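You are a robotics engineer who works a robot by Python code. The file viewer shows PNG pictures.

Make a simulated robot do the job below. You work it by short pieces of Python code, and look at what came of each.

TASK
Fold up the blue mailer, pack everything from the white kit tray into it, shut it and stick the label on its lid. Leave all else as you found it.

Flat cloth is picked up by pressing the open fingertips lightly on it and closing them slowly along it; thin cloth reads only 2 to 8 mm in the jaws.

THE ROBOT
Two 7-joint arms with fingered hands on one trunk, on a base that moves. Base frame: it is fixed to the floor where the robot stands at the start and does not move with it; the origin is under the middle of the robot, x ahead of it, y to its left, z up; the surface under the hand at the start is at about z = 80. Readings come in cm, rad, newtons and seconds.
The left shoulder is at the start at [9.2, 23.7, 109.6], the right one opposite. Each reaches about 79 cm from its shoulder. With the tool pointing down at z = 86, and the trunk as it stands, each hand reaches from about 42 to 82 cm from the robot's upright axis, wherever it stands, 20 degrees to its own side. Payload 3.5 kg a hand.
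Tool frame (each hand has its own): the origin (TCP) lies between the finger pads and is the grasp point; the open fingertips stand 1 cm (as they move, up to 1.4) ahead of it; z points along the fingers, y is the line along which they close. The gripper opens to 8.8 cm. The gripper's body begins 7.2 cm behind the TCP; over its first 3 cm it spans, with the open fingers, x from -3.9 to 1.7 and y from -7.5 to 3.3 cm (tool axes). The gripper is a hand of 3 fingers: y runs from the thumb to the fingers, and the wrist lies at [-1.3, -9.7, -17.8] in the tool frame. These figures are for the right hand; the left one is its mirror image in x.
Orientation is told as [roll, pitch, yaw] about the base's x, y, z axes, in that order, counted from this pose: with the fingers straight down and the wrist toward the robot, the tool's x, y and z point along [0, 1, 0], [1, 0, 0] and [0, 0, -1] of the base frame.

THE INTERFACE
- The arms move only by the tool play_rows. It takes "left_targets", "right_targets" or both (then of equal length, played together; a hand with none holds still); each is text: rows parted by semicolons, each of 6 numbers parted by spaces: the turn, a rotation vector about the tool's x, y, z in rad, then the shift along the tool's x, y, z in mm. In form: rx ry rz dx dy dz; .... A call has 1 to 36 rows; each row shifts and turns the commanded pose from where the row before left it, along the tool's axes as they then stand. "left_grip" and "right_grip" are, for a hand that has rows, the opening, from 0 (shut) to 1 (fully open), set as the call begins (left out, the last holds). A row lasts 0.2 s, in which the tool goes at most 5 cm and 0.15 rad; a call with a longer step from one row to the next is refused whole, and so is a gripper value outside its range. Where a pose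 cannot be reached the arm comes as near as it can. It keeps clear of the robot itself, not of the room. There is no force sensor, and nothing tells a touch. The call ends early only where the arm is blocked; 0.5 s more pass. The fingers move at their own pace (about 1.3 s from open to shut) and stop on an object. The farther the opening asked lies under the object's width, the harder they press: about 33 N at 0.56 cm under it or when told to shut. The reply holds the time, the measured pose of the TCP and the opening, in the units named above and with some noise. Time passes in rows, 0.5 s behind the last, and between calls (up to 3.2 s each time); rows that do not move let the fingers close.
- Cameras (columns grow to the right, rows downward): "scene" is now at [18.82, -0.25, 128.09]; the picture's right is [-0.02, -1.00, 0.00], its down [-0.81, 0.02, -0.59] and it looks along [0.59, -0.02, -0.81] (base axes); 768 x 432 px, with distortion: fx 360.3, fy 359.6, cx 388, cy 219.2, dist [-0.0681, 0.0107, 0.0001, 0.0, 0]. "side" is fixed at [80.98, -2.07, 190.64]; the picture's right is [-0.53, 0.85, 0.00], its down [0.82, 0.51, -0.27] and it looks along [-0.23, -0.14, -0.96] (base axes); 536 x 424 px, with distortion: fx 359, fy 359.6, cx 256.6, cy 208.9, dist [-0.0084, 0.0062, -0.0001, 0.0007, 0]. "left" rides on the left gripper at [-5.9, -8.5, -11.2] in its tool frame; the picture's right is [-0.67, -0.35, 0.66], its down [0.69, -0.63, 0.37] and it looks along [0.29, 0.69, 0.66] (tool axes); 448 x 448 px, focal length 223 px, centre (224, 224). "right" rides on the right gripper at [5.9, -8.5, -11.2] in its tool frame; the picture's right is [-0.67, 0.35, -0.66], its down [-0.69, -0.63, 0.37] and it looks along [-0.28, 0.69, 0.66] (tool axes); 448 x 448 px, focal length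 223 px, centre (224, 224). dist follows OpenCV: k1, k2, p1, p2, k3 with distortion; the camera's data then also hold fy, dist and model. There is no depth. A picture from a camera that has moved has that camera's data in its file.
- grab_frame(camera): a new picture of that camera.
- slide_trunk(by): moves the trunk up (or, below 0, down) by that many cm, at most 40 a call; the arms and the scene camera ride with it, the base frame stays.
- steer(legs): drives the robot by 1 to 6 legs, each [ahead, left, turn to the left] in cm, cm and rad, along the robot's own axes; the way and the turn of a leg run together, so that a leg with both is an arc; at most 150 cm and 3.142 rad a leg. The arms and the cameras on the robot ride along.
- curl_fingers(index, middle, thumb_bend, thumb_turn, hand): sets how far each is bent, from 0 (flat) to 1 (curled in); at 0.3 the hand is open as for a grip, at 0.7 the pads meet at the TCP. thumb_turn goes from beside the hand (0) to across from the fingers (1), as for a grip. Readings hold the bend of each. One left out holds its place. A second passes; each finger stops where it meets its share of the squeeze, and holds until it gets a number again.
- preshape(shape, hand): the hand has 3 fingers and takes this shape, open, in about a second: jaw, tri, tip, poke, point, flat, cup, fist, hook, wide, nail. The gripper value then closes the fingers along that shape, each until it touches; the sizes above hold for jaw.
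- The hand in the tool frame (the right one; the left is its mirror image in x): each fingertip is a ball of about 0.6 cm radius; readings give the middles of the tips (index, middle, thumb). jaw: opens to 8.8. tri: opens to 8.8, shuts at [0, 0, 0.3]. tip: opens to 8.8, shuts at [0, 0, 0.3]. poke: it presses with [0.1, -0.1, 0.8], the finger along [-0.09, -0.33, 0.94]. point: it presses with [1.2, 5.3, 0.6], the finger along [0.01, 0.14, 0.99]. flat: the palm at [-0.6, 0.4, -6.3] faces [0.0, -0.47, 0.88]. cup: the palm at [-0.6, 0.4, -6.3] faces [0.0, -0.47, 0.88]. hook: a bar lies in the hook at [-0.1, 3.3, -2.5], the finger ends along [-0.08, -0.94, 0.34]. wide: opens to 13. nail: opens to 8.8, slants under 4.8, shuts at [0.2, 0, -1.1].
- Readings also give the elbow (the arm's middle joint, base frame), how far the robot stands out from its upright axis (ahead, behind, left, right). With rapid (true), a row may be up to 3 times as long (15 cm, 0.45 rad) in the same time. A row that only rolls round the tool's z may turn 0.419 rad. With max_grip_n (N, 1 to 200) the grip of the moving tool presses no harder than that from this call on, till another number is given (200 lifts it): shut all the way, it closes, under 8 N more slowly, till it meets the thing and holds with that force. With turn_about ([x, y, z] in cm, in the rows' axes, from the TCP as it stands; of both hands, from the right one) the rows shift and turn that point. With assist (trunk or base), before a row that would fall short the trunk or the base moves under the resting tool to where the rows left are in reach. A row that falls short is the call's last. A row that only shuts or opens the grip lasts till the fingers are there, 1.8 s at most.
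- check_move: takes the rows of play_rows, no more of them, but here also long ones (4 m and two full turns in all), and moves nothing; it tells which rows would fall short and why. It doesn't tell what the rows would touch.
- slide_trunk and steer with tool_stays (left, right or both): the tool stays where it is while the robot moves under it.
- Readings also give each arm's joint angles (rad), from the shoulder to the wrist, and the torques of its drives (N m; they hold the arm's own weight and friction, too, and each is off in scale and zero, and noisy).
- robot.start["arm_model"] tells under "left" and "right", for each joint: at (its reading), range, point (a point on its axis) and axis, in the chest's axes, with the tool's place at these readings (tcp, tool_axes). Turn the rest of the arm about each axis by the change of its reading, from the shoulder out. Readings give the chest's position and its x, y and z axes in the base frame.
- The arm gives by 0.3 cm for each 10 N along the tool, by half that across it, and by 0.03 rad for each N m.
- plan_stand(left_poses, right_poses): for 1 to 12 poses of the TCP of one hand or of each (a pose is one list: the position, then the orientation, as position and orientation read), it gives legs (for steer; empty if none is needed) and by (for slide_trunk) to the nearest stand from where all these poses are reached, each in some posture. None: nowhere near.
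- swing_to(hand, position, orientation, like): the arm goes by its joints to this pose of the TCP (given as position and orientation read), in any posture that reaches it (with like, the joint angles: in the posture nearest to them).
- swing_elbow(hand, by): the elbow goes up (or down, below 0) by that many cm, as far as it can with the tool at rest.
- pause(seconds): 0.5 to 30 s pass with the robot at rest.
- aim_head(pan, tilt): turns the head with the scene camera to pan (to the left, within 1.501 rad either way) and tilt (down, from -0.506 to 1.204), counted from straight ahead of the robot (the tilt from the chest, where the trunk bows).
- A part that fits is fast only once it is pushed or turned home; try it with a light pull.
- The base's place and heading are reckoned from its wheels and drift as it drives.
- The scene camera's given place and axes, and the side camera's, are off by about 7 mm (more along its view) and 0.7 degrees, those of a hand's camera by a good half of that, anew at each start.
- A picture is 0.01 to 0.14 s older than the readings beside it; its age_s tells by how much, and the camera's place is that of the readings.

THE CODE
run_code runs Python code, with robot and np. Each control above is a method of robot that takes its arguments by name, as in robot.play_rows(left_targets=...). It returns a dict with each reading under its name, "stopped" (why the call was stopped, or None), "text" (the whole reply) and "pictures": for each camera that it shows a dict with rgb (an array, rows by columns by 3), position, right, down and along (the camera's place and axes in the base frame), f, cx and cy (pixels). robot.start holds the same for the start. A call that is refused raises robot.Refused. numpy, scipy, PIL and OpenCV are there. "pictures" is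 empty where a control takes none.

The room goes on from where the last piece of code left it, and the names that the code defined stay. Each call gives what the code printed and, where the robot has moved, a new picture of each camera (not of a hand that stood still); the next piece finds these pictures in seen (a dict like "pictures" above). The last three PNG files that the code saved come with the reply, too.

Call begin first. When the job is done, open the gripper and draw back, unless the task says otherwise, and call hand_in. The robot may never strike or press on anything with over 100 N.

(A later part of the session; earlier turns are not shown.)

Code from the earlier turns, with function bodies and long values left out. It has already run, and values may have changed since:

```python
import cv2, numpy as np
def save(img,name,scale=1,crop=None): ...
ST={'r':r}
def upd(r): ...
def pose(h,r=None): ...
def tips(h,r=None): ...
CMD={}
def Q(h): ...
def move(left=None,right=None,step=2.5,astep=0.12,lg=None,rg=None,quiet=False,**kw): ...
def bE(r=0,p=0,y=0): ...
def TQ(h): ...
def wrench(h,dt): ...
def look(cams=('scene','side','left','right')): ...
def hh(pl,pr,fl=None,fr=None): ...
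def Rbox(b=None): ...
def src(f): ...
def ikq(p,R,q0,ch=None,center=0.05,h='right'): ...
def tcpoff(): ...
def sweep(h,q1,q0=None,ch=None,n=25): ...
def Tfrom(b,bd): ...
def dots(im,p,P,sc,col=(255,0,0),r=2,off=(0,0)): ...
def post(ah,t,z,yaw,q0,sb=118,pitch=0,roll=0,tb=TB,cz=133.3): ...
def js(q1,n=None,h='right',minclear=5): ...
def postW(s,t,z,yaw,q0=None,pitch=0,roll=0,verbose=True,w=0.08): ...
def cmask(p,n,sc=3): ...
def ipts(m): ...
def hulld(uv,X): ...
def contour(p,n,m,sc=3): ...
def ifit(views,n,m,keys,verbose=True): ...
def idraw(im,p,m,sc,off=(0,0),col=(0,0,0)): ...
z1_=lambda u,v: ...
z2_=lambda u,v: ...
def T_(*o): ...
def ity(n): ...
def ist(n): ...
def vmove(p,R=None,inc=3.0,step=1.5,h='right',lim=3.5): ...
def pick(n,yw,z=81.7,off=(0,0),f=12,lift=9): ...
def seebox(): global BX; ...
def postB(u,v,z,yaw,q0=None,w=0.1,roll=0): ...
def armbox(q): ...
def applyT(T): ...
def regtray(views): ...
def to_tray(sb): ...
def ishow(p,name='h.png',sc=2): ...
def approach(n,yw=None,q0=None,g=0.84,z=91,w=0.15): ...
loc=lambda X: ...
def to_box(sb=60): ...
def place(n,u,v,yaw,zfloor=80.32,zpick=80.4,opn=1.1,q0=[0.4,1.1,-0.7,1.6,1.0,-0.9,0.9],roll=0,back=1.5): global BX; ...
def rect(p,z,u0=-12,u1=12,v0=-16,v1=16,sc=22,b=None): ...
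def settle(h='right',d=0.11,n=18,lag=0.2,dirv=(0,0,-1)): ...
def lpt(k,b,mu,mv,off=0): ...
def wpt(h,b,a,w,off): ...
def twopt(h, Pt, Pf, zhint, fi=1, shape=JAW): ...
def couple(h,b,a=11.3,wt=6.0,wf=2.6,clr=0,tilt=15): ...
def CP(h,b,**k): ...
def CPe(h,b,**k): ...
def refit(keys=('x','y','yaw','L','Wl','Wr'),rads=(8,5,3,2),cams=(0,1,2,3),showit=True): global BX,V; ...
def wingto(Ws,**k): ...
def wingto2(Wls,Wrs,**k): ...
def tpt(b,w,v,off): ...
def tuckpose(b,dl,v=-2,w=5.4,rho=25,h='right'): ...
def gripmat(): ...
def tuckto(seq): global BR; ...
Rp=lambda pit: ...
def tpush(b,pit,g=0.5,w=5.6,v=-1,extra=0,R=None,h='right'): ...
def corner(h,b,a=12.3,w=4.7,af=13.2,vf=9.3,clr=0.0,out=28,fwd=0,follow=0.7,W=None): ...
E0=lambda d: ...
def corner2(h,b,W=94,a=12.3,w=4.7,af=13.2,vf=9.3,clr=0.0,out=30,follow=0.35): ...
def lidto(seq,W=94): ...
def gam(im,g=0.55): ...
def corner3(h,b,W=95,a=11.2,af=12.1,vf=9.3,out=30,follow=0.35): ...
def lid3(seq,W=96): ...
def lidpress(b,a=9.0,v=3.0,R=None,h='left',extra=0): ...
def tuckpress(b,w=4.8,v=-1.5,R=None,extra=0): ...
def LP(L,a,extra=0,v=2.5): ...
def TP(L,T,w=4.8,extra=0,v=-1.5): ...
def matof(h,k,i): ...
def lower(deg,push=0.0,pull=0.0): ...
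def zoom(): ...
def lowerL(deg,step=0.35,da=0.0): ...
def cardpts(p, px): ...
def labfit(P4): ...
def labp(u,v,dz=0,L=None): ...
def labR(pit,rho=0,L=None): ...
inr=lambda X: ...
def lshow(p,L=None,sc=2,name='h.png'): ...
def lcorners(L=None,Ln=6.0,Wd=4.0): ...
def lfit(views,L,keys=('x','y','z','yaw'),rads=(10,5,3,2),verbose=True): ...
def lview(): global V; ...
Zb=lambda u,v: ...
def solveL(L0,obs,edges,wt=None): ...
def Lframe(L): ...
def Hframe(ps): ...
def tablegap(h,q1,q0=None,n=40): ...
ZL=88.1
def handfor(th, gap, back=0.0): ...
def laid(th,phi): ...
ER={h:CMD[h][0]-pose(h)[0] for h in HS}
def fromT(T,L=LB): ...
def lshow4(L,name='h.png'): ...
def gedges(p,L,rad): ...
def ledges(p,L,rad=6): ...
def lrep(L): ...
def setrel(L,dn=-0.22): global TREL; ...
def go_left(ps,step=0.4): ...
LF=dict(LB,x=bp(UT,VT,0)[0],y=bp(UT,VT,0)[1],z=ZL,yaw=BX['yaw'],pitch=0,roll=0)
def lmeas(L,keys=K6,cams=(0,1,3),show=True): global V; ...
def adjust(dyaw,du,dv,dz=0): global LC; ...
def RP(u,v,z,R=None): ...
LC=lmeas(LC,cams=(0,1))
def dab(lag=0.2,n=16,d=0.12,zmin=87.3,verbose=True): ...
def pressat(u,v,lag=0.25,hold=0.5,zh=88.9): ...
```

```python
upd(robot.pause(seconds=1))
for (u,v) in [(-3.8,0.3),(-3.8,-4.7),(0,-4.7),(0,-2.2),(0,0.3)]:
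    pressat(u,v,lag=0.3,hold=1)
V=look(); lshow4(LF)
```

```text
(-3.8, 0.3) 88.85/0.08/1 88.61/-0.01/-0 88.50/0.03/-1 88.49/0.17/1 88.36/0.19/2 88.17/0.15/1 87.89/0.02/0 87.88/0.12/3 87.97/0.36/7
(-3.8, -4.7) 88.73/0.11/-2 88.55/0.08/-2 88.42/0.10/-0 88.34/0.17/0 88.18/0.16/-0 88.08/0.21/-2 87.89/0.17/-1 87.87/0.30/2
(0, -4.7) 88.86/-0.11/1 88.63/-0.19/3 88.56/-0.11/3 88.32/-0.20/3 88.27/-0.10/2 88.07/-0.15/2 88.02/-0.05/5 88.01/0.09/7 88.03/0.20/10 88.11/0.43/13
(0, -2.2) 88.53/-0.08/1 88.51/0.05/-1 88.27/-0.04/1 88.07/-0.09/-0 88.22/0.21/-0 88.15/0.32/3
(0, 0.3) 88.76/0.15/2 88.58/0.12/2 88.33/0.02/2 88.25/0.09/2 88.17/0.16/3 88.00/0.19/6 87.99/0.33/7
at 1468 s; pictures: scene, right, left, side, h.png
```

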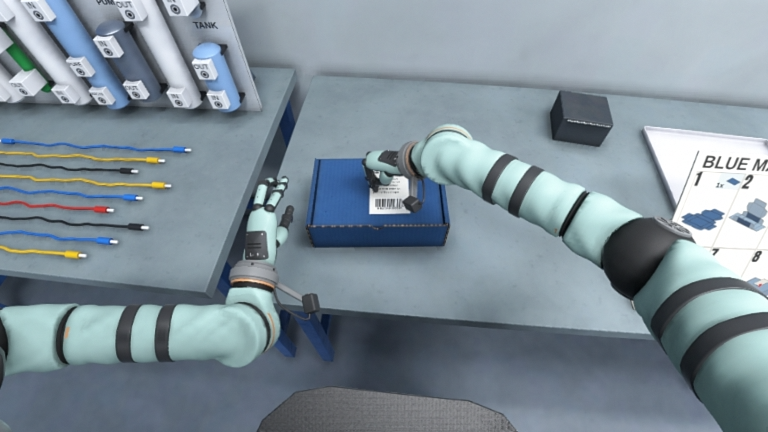

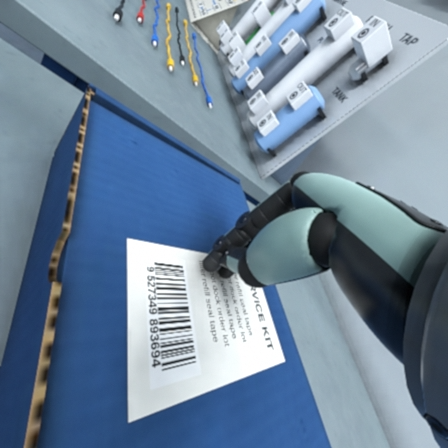

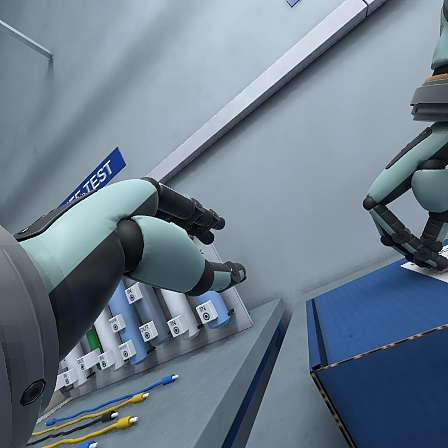

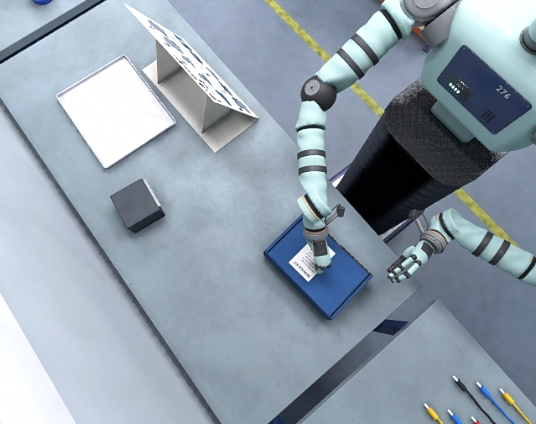

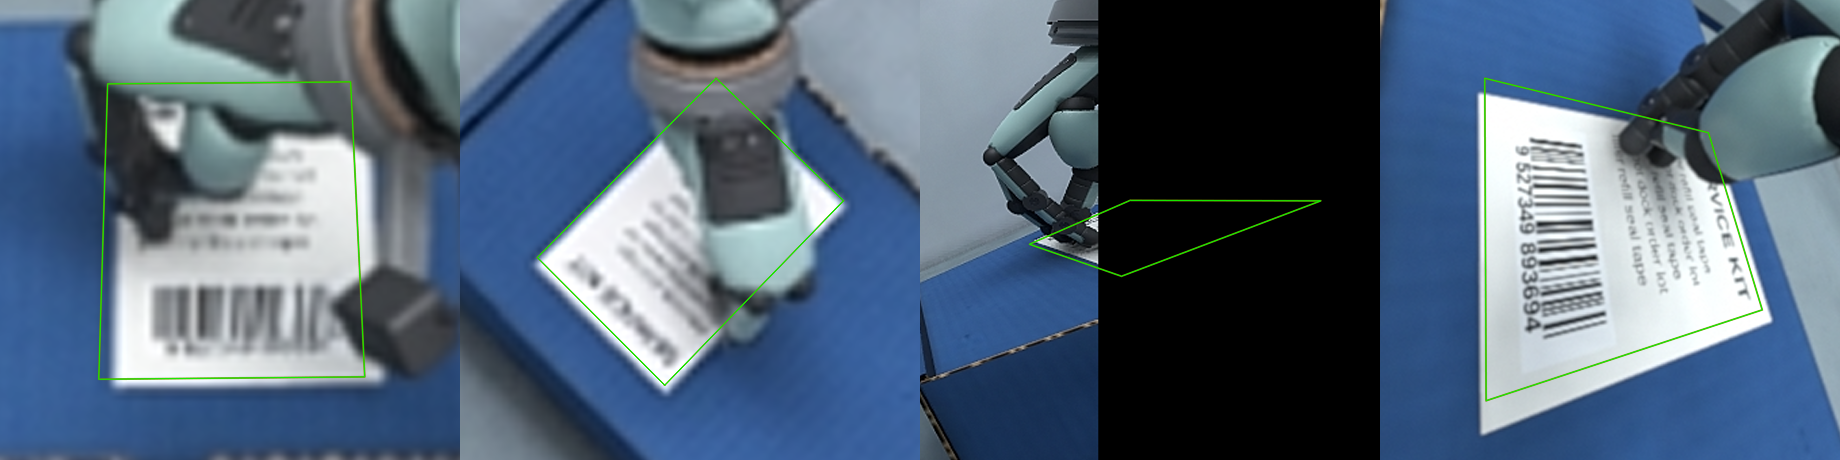

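```python
for (u,v,lag) in [(3.6,0.2,0.35),(3.6,-4.6,0.35),(0,-2.2,0.55)]:
    try: pressat(u,v,lag=lag,hold=1.5)
    except Exception as e: print('ERR',e); break
V=look(); lshow4(LF)
```

```text
(3.6, 0.2) 88.75/-0.04/-0 88.73/0.09/-2 88.56/0.07/0 88.26/-0.08/1 88.30/0.11/0 88.13/0.09/0 88.04/0.15/4 88.04/0.27/5 88.11/0.49/9
(3.6, -4.6) 88.79/-0.09/0 88.78/0.05/-0 88.63/0.05/-1 88.38/-0.05/-3 88.24/-0.04/-0 88.15/0.02/0 88.12/0.14/3 88.12/0.27/3 88.09/0.39/9
(0, -2.2) 88.77/0.03/-0 88.56/-0.03/-0 88.45/0.01/-1 88.26/-0.03/1 87.90/-0.14/-0 87.88/-0.01/6 87.92/0.12/7 87.95/0.30/9 87.92/0.42/10 87.89/0.42/13 87.80/0.55/18
at 1494 s; pictures: scene, right, left, side, h.png
```

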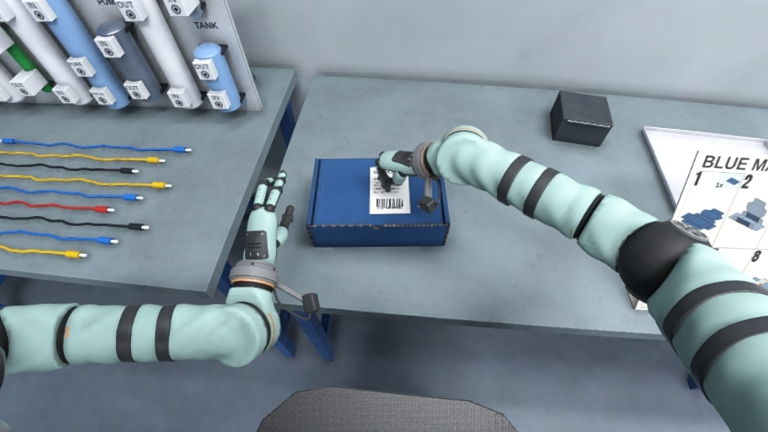

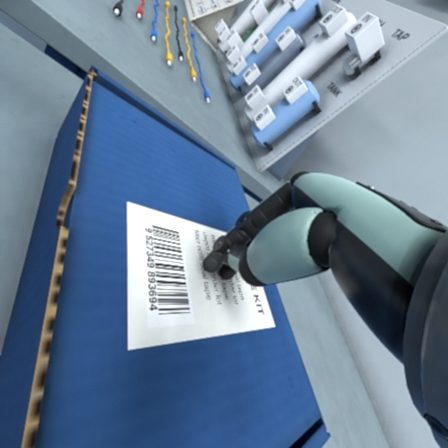

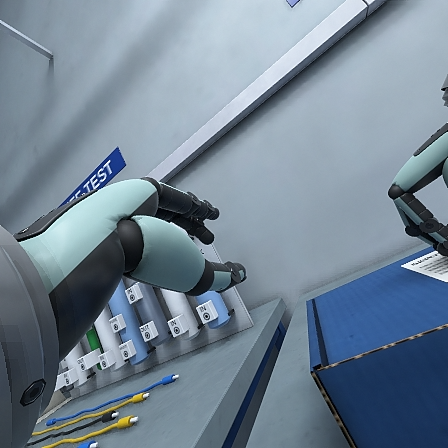

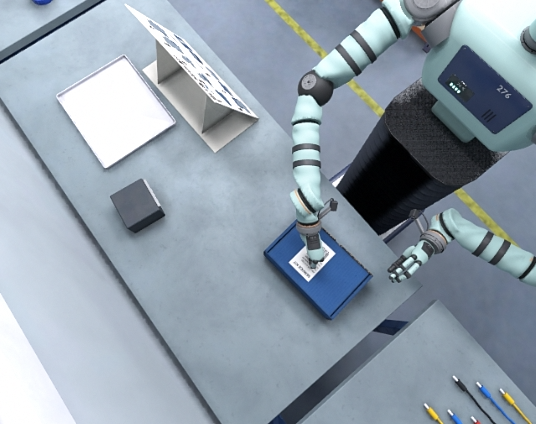

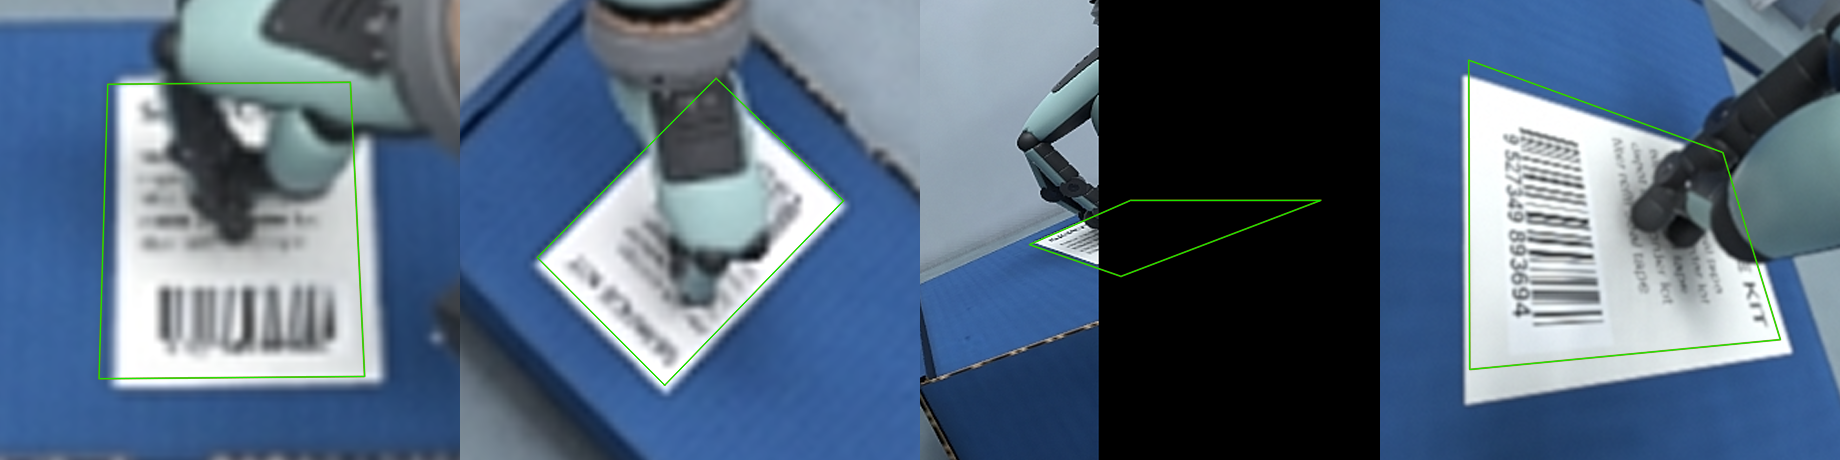

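```python
move(right=[CMD['right'][0]+[0,0,1.6]],step=0.5,quiet=True)
PH=CMD['right'][0].copy(); upd(robot.pause(seconds=0.8))
V0=look()
move(right=[PH-[0,0,0.5]],step=0.5,quiet=True)
zt,e=dab(0.2,n=14,d=0.12,zmin=87.4)
t0=TQ('right'); p0=pose('right')[0].copy()
for i in range(4):
    move(right=[CMD['right'][0]+[0,0.25,0]],quiet=True); print((pose('right')[0]-p0).round(2), wrench('right',TQ('right')-t0)[:3].round(1), tips('right').mean(0).round(2))
move(right=[CMD['right'][0]+[0,0,1.2]],step=0.5,quiet=True); move(right=[PH],step=0.5,quiet=True); upd(robot.pause(seconds=0.8))
V=look()
def crop(p,c,r,n=600):
    s=n/2/r; M=np.float32([[s,0,n/2-s*c[0]],[0,s,n/2-s*c[1]]]); return cv2.warpAffine(p['rgb'],M,(n,n),flags=cv2.INTER_CUBIC)
rowsI=[]
for W in (V0,V):
    rowsI.append(np.hstack([crop(W[0],(380,200),80),crop(W[1],(318,265),65),crop(W[3],(200,260),190)]))
save(np.vstack(rowsI),'h.png')
```

```text
88.08/-0.15/0 88.02/-0.09/1 87.87/-0.12/-1 87.80/-0.07/4 87.87/0.04/6 87.90/0.19/9 87.94/0.30/11
[-0.07 -0.06  0.14] [ 1.  -1.5  1.5] [50.84 19.68 88.89]
[-0.15  0.21 -0.01] [ 4.1  0.1 -1.7] [50.81 19.98 88.74]
[-0.19  0.38 -0.03] [ 6.3  2.1 -3.5] [50.73 20.13 88.74]
[-0.14  0.75  0.01] [ 2.1 -0.4 -1.7] [50.78 20.5  88.78]
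at 1505 s; pictures: scene, right, side, h.png
```

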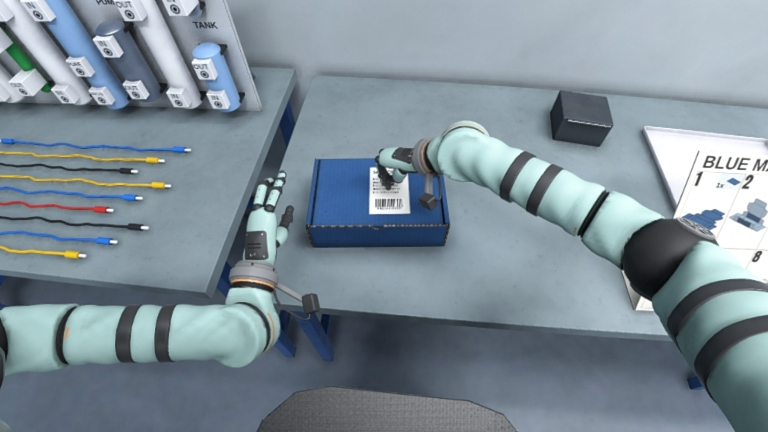

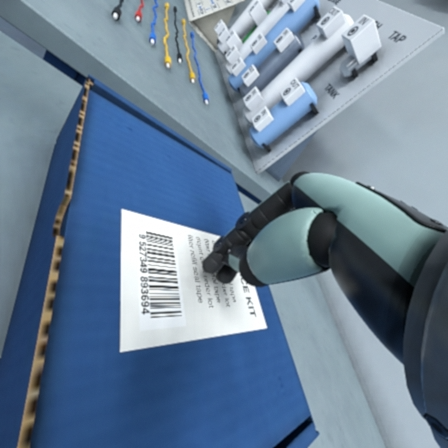

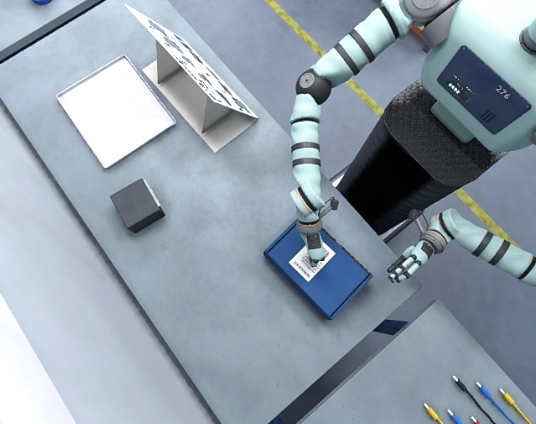

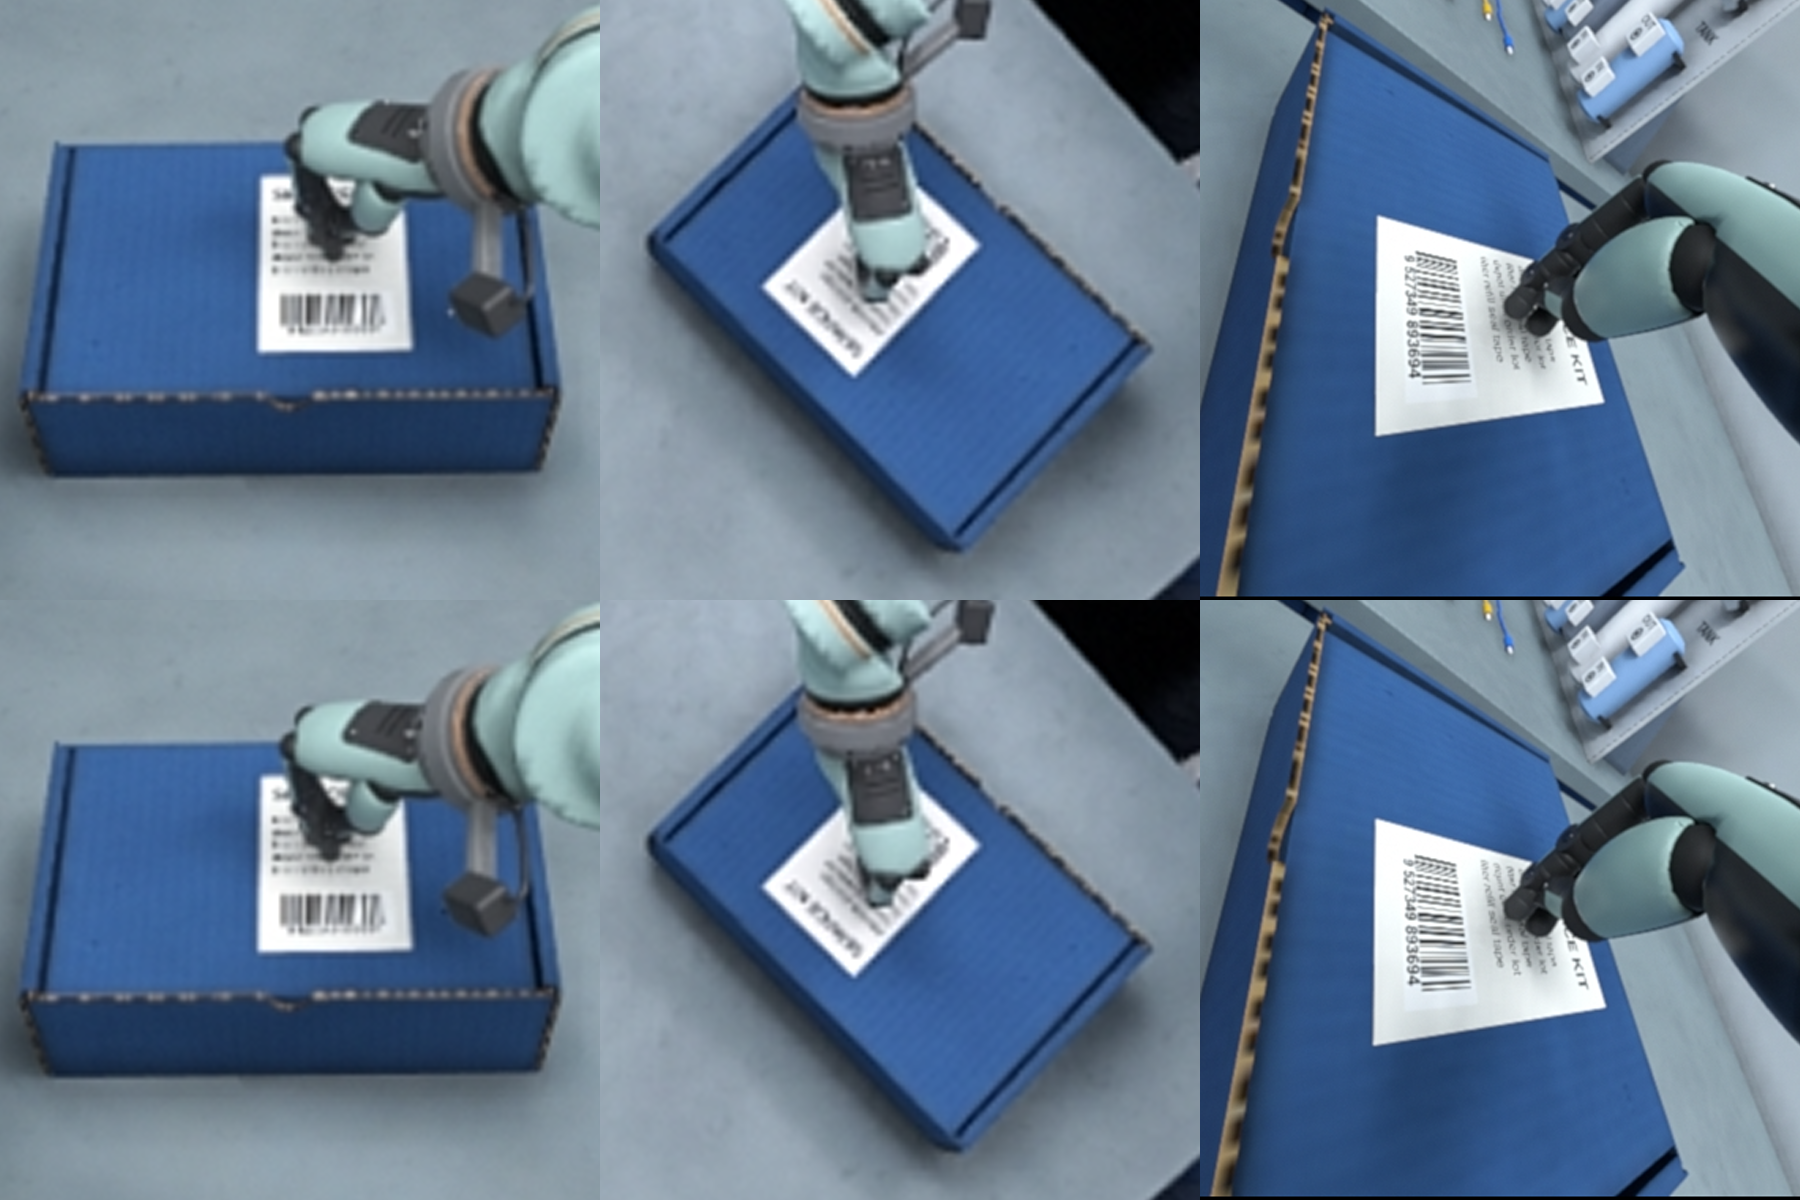

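```python
V0=V
move(right=[PH+[1.0,0,-0.4]],step=0.8,quiet=True)
zt,e=dab(0.15,n=14,d=0.12,zmin=87.4)
t0=TQ('right'); p0=pose('right')[0].copy()
for i in range(6):
    move(right=[CMD['right'][0]+[-0.4,0,0]],quiet=True); print((pose('right')[0]-p0).round(2), (pose('right')[0]-CMD['right'][0]).round(2), wrench('right',TQ('right')-t0)[:3].round(1), tips('right').mean(0).round(2))
V1=look()
move(right=[CMD['right'][0]+[0,0,1.2]],step=0.5,quiet=True); move(right=[PH],step=0.5,quiet=True); upd(robot.pause(seconds=0.8))
V=look()
rowsI=[]
for W in (V0,V1,V):
    rowsI.append(np.hstack([crop(W[0],(380,200),80,500),crop(W[1],(318,265),65,500),crop(W[3],(200,260),190,500),crop(W[2],(400,270),60,500)]))
save(np.vstack(rowsI),'h.png')
```

```text
88.28/0.04/1 88.30/0.18/2
[-0.19 -0.09 -0.18] [ 0.15  0.14 -0.19] [-1.2 -0.3 -0.1] [51.57 19.61 88.99]
[-0.74 -0.06 -0.13] [-0.    0.17 -0.14] [ 2.2  2.5 -2.4] [51.02 19.64 89.04]
[-1.05 -0.09 -0.22] [ 0.09  0.14 -0.23] [ 0.6  1.8 -0.7] [50.71 19.61 88.95]
[-1.52 -0.02 -0.31] [ 0.02  0.21 -0.32] [-1.   0.2 -0.5] [50.24 19.68 88.86]
[-1.9  -0.16 -0.1 ] [ 0.04  0.07 -0.11] [ 0.5  1.7 -1.2] [49.86 19.54 89.07]
[-2.41 -0.15 -0.14] [-0.07  0.08 -0.15] [ 0.9  1.5 -0.8] [49.35 19.55 89.03]
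at 1514 s; pictures: scene, side, h.png
```

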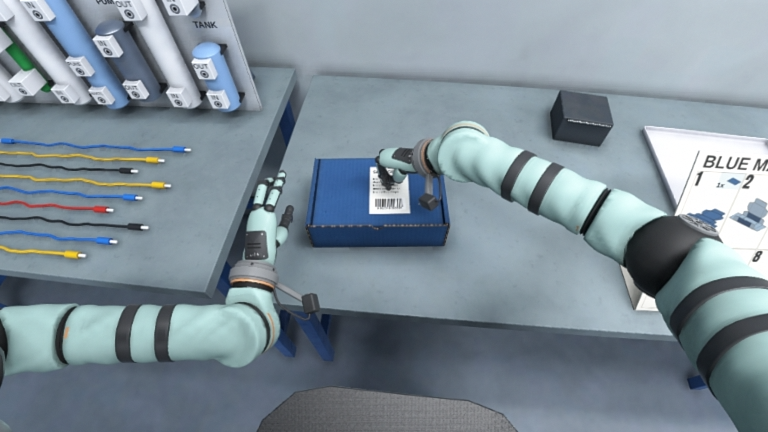

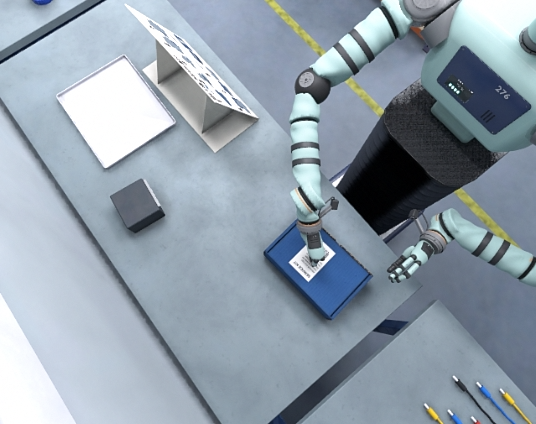

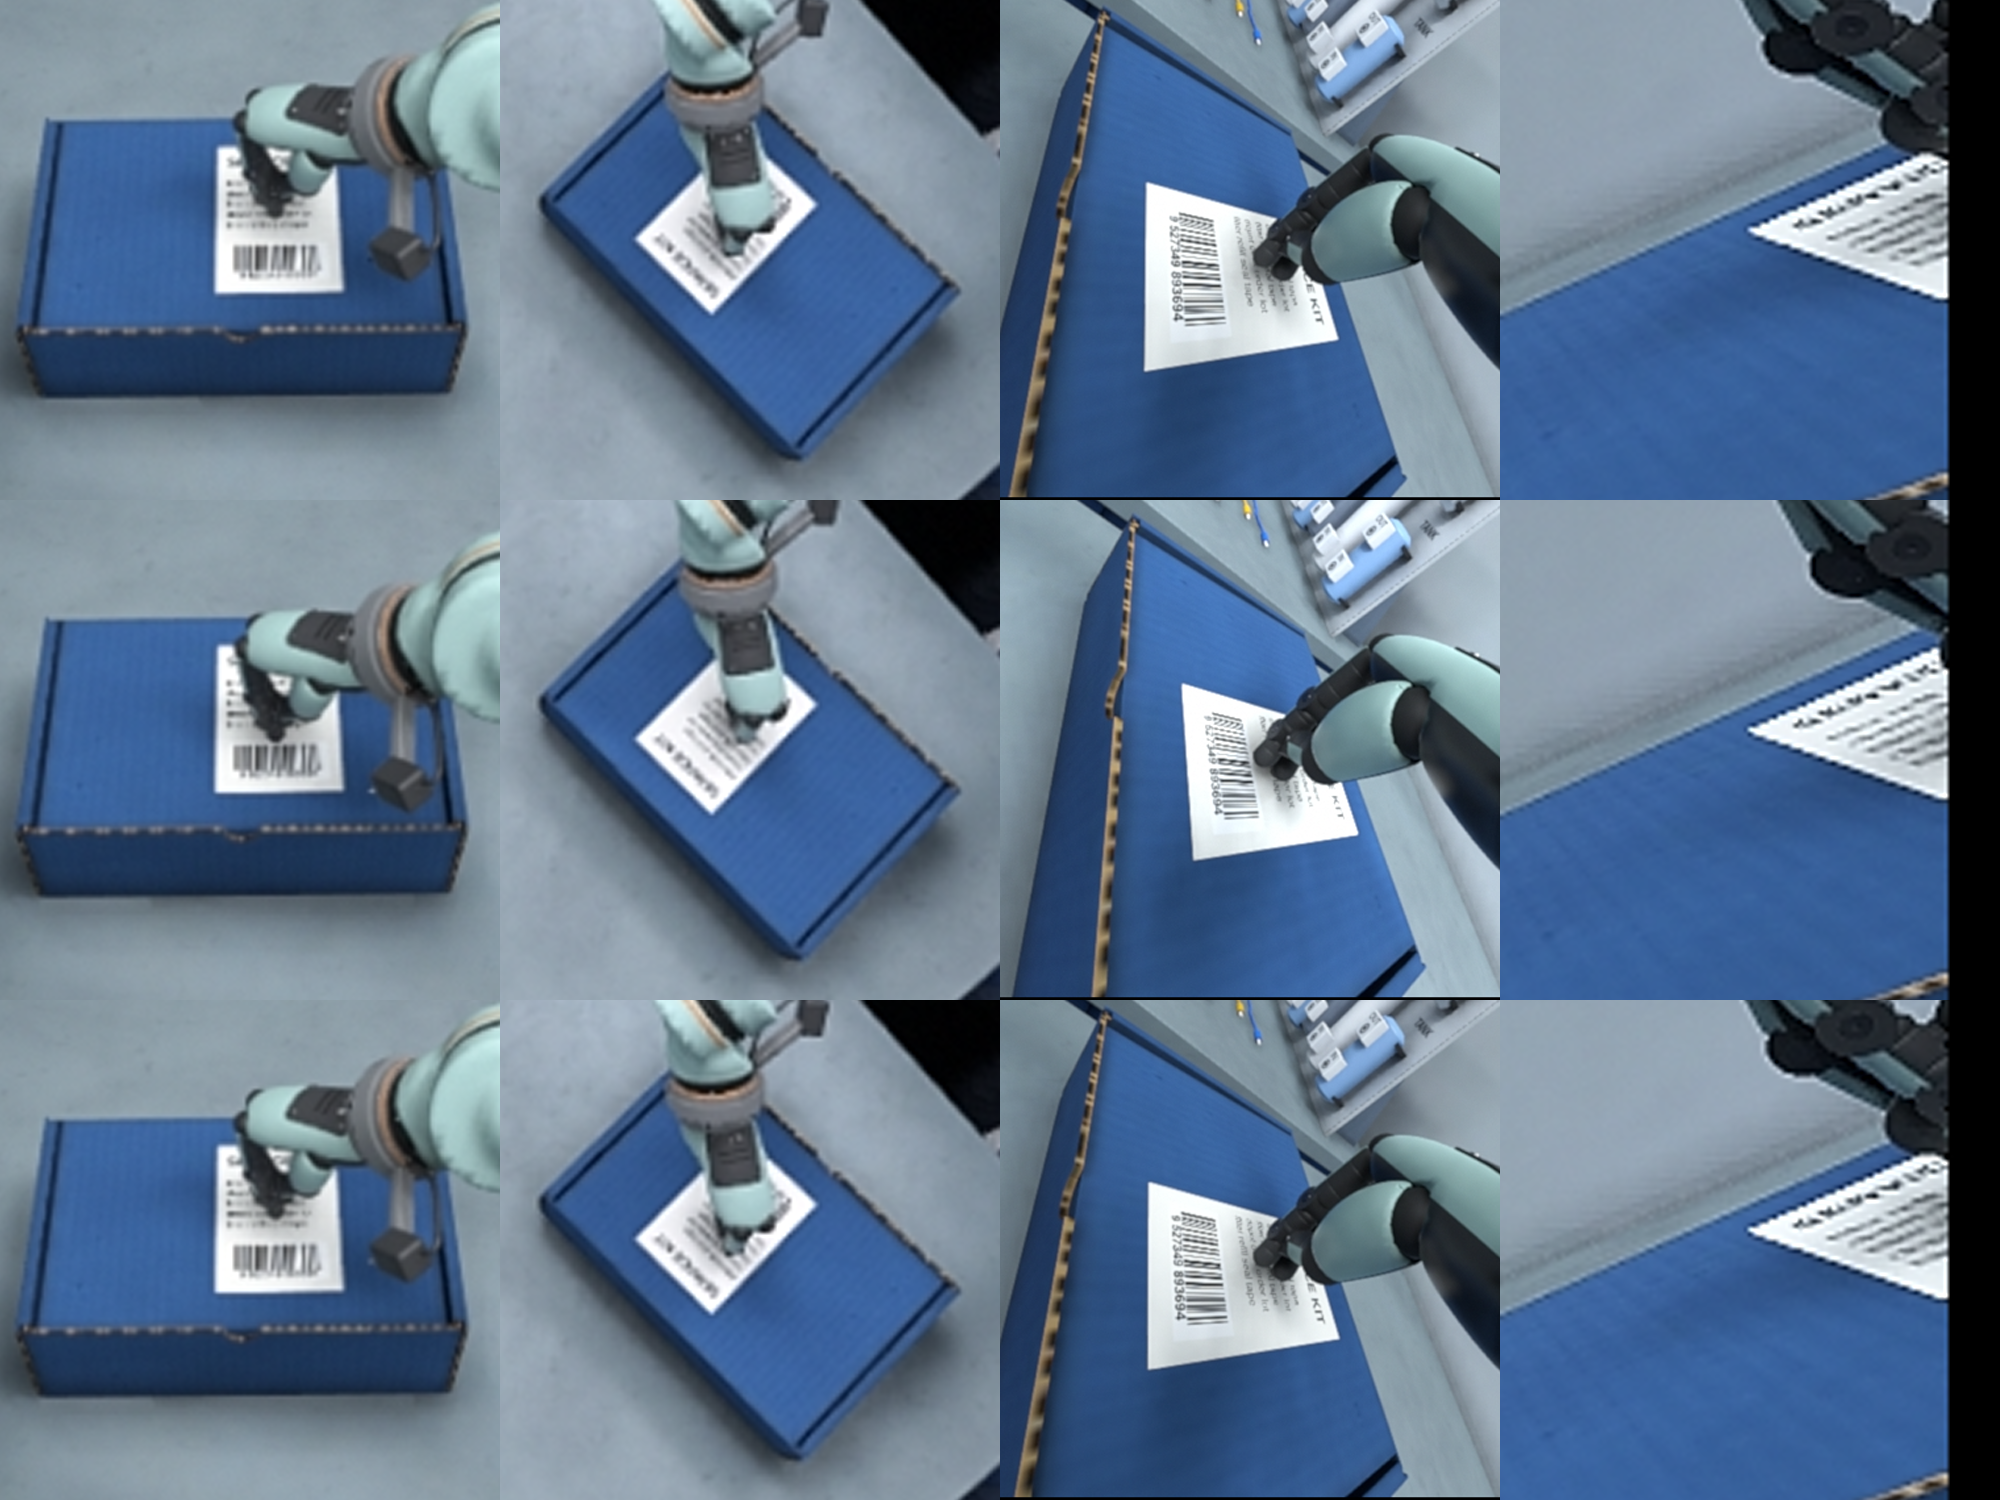

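```python
V0=V
move(right=[PH+[1.0,0,-0.5]],step=0.8,quiet=True)
tA=np.mean([ (upd(robot.pause(seconds=0.5)),TQ('right'))[1] for _ in range(2)],0); z0=pose('right')[0][2]-CMD['right'][0][2]
for i in range(14):
    move(right=[CMD['right'][0]-[0,0,0.12]],quiet=True); zt=tips('right')[:,2].min()-0.6; F=wrench('right',TQ('right')-tA)[:3]; e=pose('right')[0][2]-CMD['right'][0][2]-z0
    print('%.2f/%.2f/%.0f'%(zt,e,F[2]),end=' ')
    if F[2]>6.5 and zt<88.15: break
print()
p0=pose('right')[0].copy()
for i in range(6):
    move(right=[CMD['right'][0]+[-0.4,0,0]],quiet=True); print((pose('right')[0]-p0).round(2), (pose('right')[0]-CMD['right'][0]).round(2), wrench('right',TQ('right')-tA)[:3].round(1), tips('right').mean(0).round(2))
V1=look()
move(right=[CMD['right'][0]+[0,0,1.4]],step=0.5,quiet=True); move(right=[PH],step=0.5,quiet=True); upd(robot.pause(seconds=0.8))
V=look()
rowsI=[]
for W in (V0,V1,V):
    rowsI.append(np.hstack([crop(W[0],(380,200),80,500),crop(W[1],(318,265),65,500),crop(W[3],(200,260),190,500),crop(W[2],(400,270),60,500)]))
save(np.vstack(rowsI),'h.png')
```

```text
88.13/0.08/0 88.02/0.07/0 88.01/0.18/4 87.99/0.29/3 87.98/0.40/9 
[-0.18 -0.02  0.05] [0.15 0.12 0.14] [2.1 0.2 6.1] [51.55 19.6  88.87]
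[-0.78 -0.03 -0.09] [-0.05  0.11 -0.  ] [ 1.3 -0.4  5.4] [50.95 19.59 88.73]
[-1.06  0.03 -0.03] [0.07 0.17 0.06] [2.6 1.4 4.3] [50.67 19.65 88.79]
[-1.4   0.   -0.13] [ 0.13  0.14 -0.04] [ 0.7 -1.5  6.2] [50.33 19.62 88.69]
[-1.91 -0.11 -0.1 ] [ 0.02  0.03 -0.01] [-0.1 -1.5  7.6] [49.82 19.51 88.72]
[-2.3  -0.04 -0.03] [0.03 0.1  0.06] [ 1.5 -1.1  6.6] [49.43 19.58 88.79]
at 1523 s; pictures: scene, side, h.png
```

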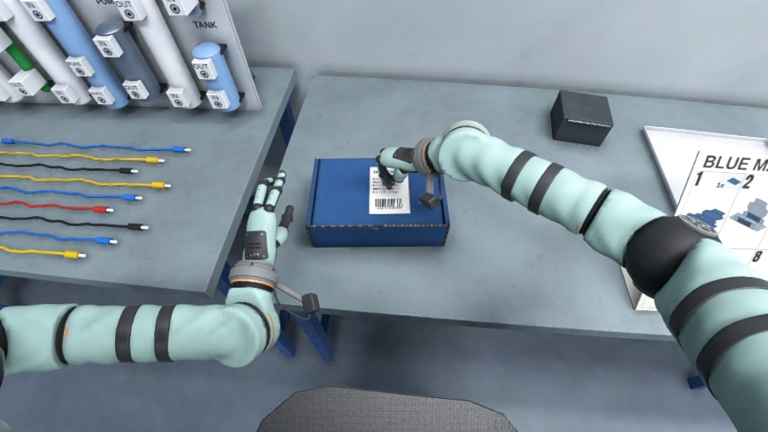

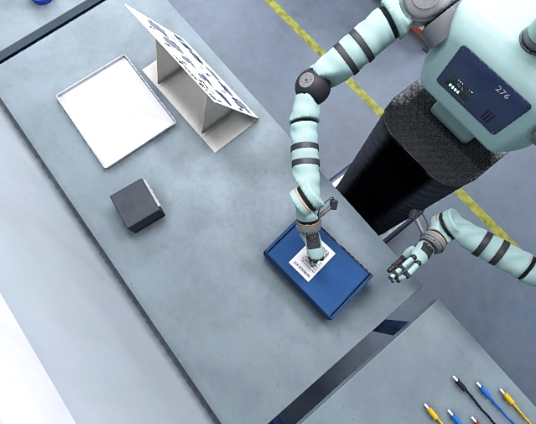

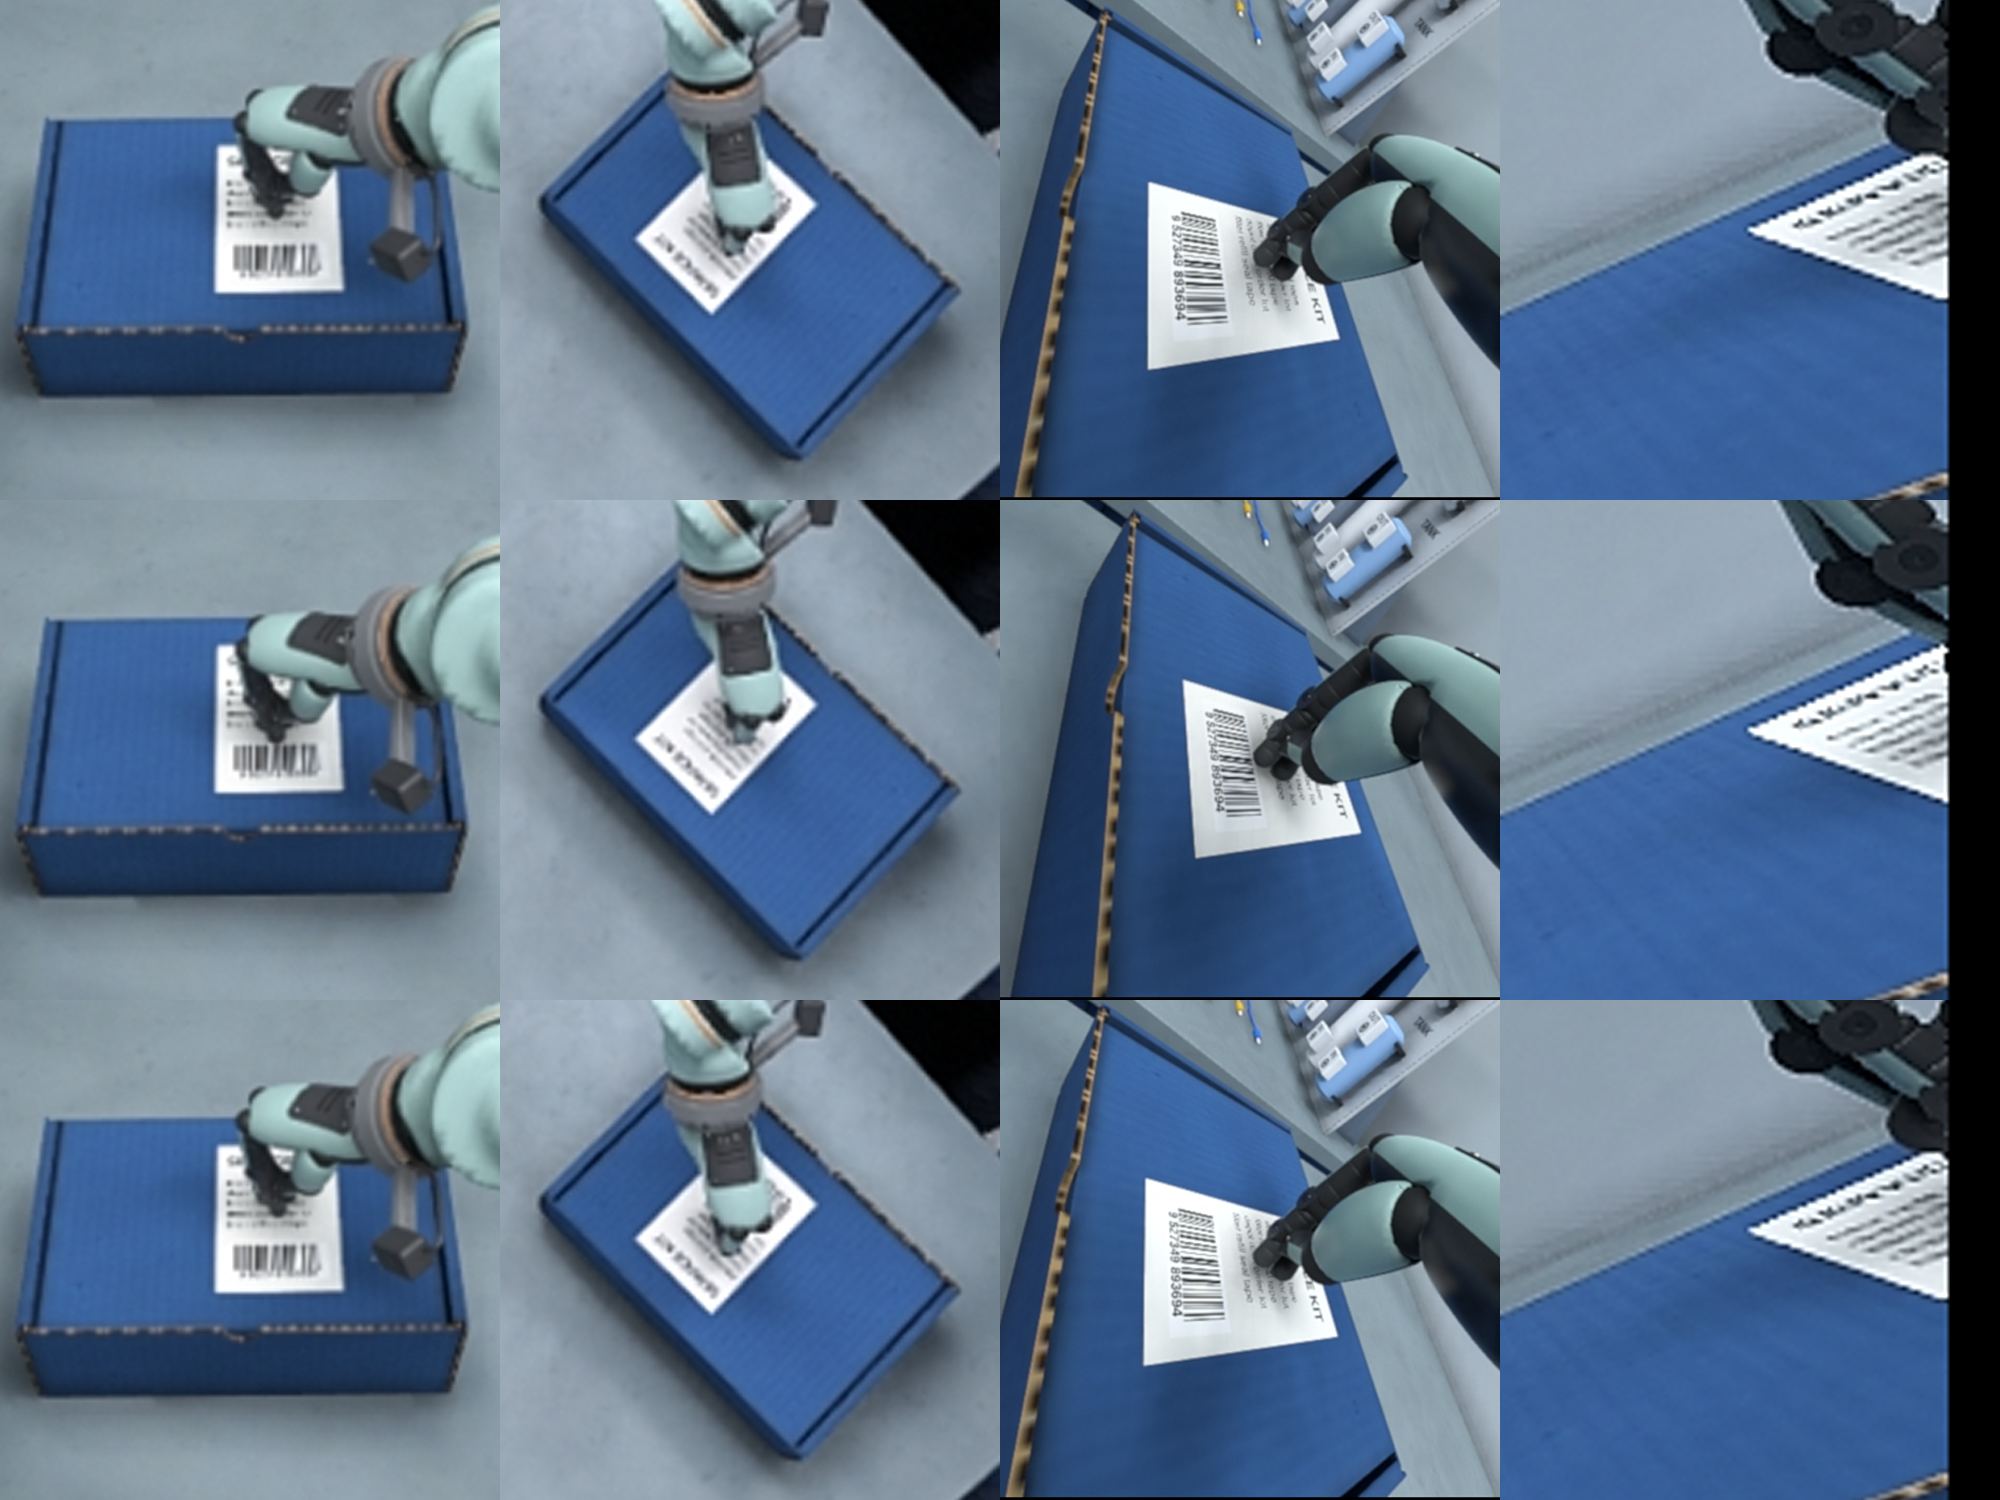

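```python
move(right=[PH+[-2,-3,7]],step=1.5,quiet=True)
r=upd(robot.preshape(shape='flat',hand='right'))
print(r['right_fingertips'], [ (k,r[k]) for k in r if k.startswith('right') and 'fing' in k or 'bend' in k])
print(tips('right'), pose('right'), Q('right'))
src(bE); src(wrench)
V=look(); save(np.hstack([crop(V[0],(400,190),110,600),crop(V[1],(318,245),90,600),crop(V[3],(224,224),224,600)]),'h.png')
```

```text
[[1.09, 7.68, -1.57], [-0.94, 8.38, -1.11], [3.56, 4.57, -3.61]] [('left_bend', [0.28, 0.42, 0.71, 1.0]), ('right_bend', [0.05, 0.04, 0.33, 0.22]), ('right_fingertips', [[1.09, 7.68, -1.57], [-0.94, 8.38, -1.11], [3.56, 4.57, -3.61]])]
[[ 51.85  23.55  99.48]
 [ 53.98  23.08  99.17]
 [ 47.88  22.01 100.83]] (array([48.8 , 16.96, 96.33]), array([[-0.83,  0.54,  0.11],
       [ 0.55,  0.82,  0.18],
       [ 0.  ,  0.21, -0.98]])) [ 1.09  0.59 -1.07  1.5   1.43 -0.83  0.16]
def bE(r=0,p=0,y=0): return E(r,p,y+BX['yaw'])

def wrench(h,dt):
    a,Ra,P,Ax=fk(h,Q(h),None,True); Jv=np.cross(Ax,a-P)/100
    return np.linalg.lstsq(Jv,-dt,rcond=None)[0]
at 1526 s; pictures: scene, right, side, h.png
```

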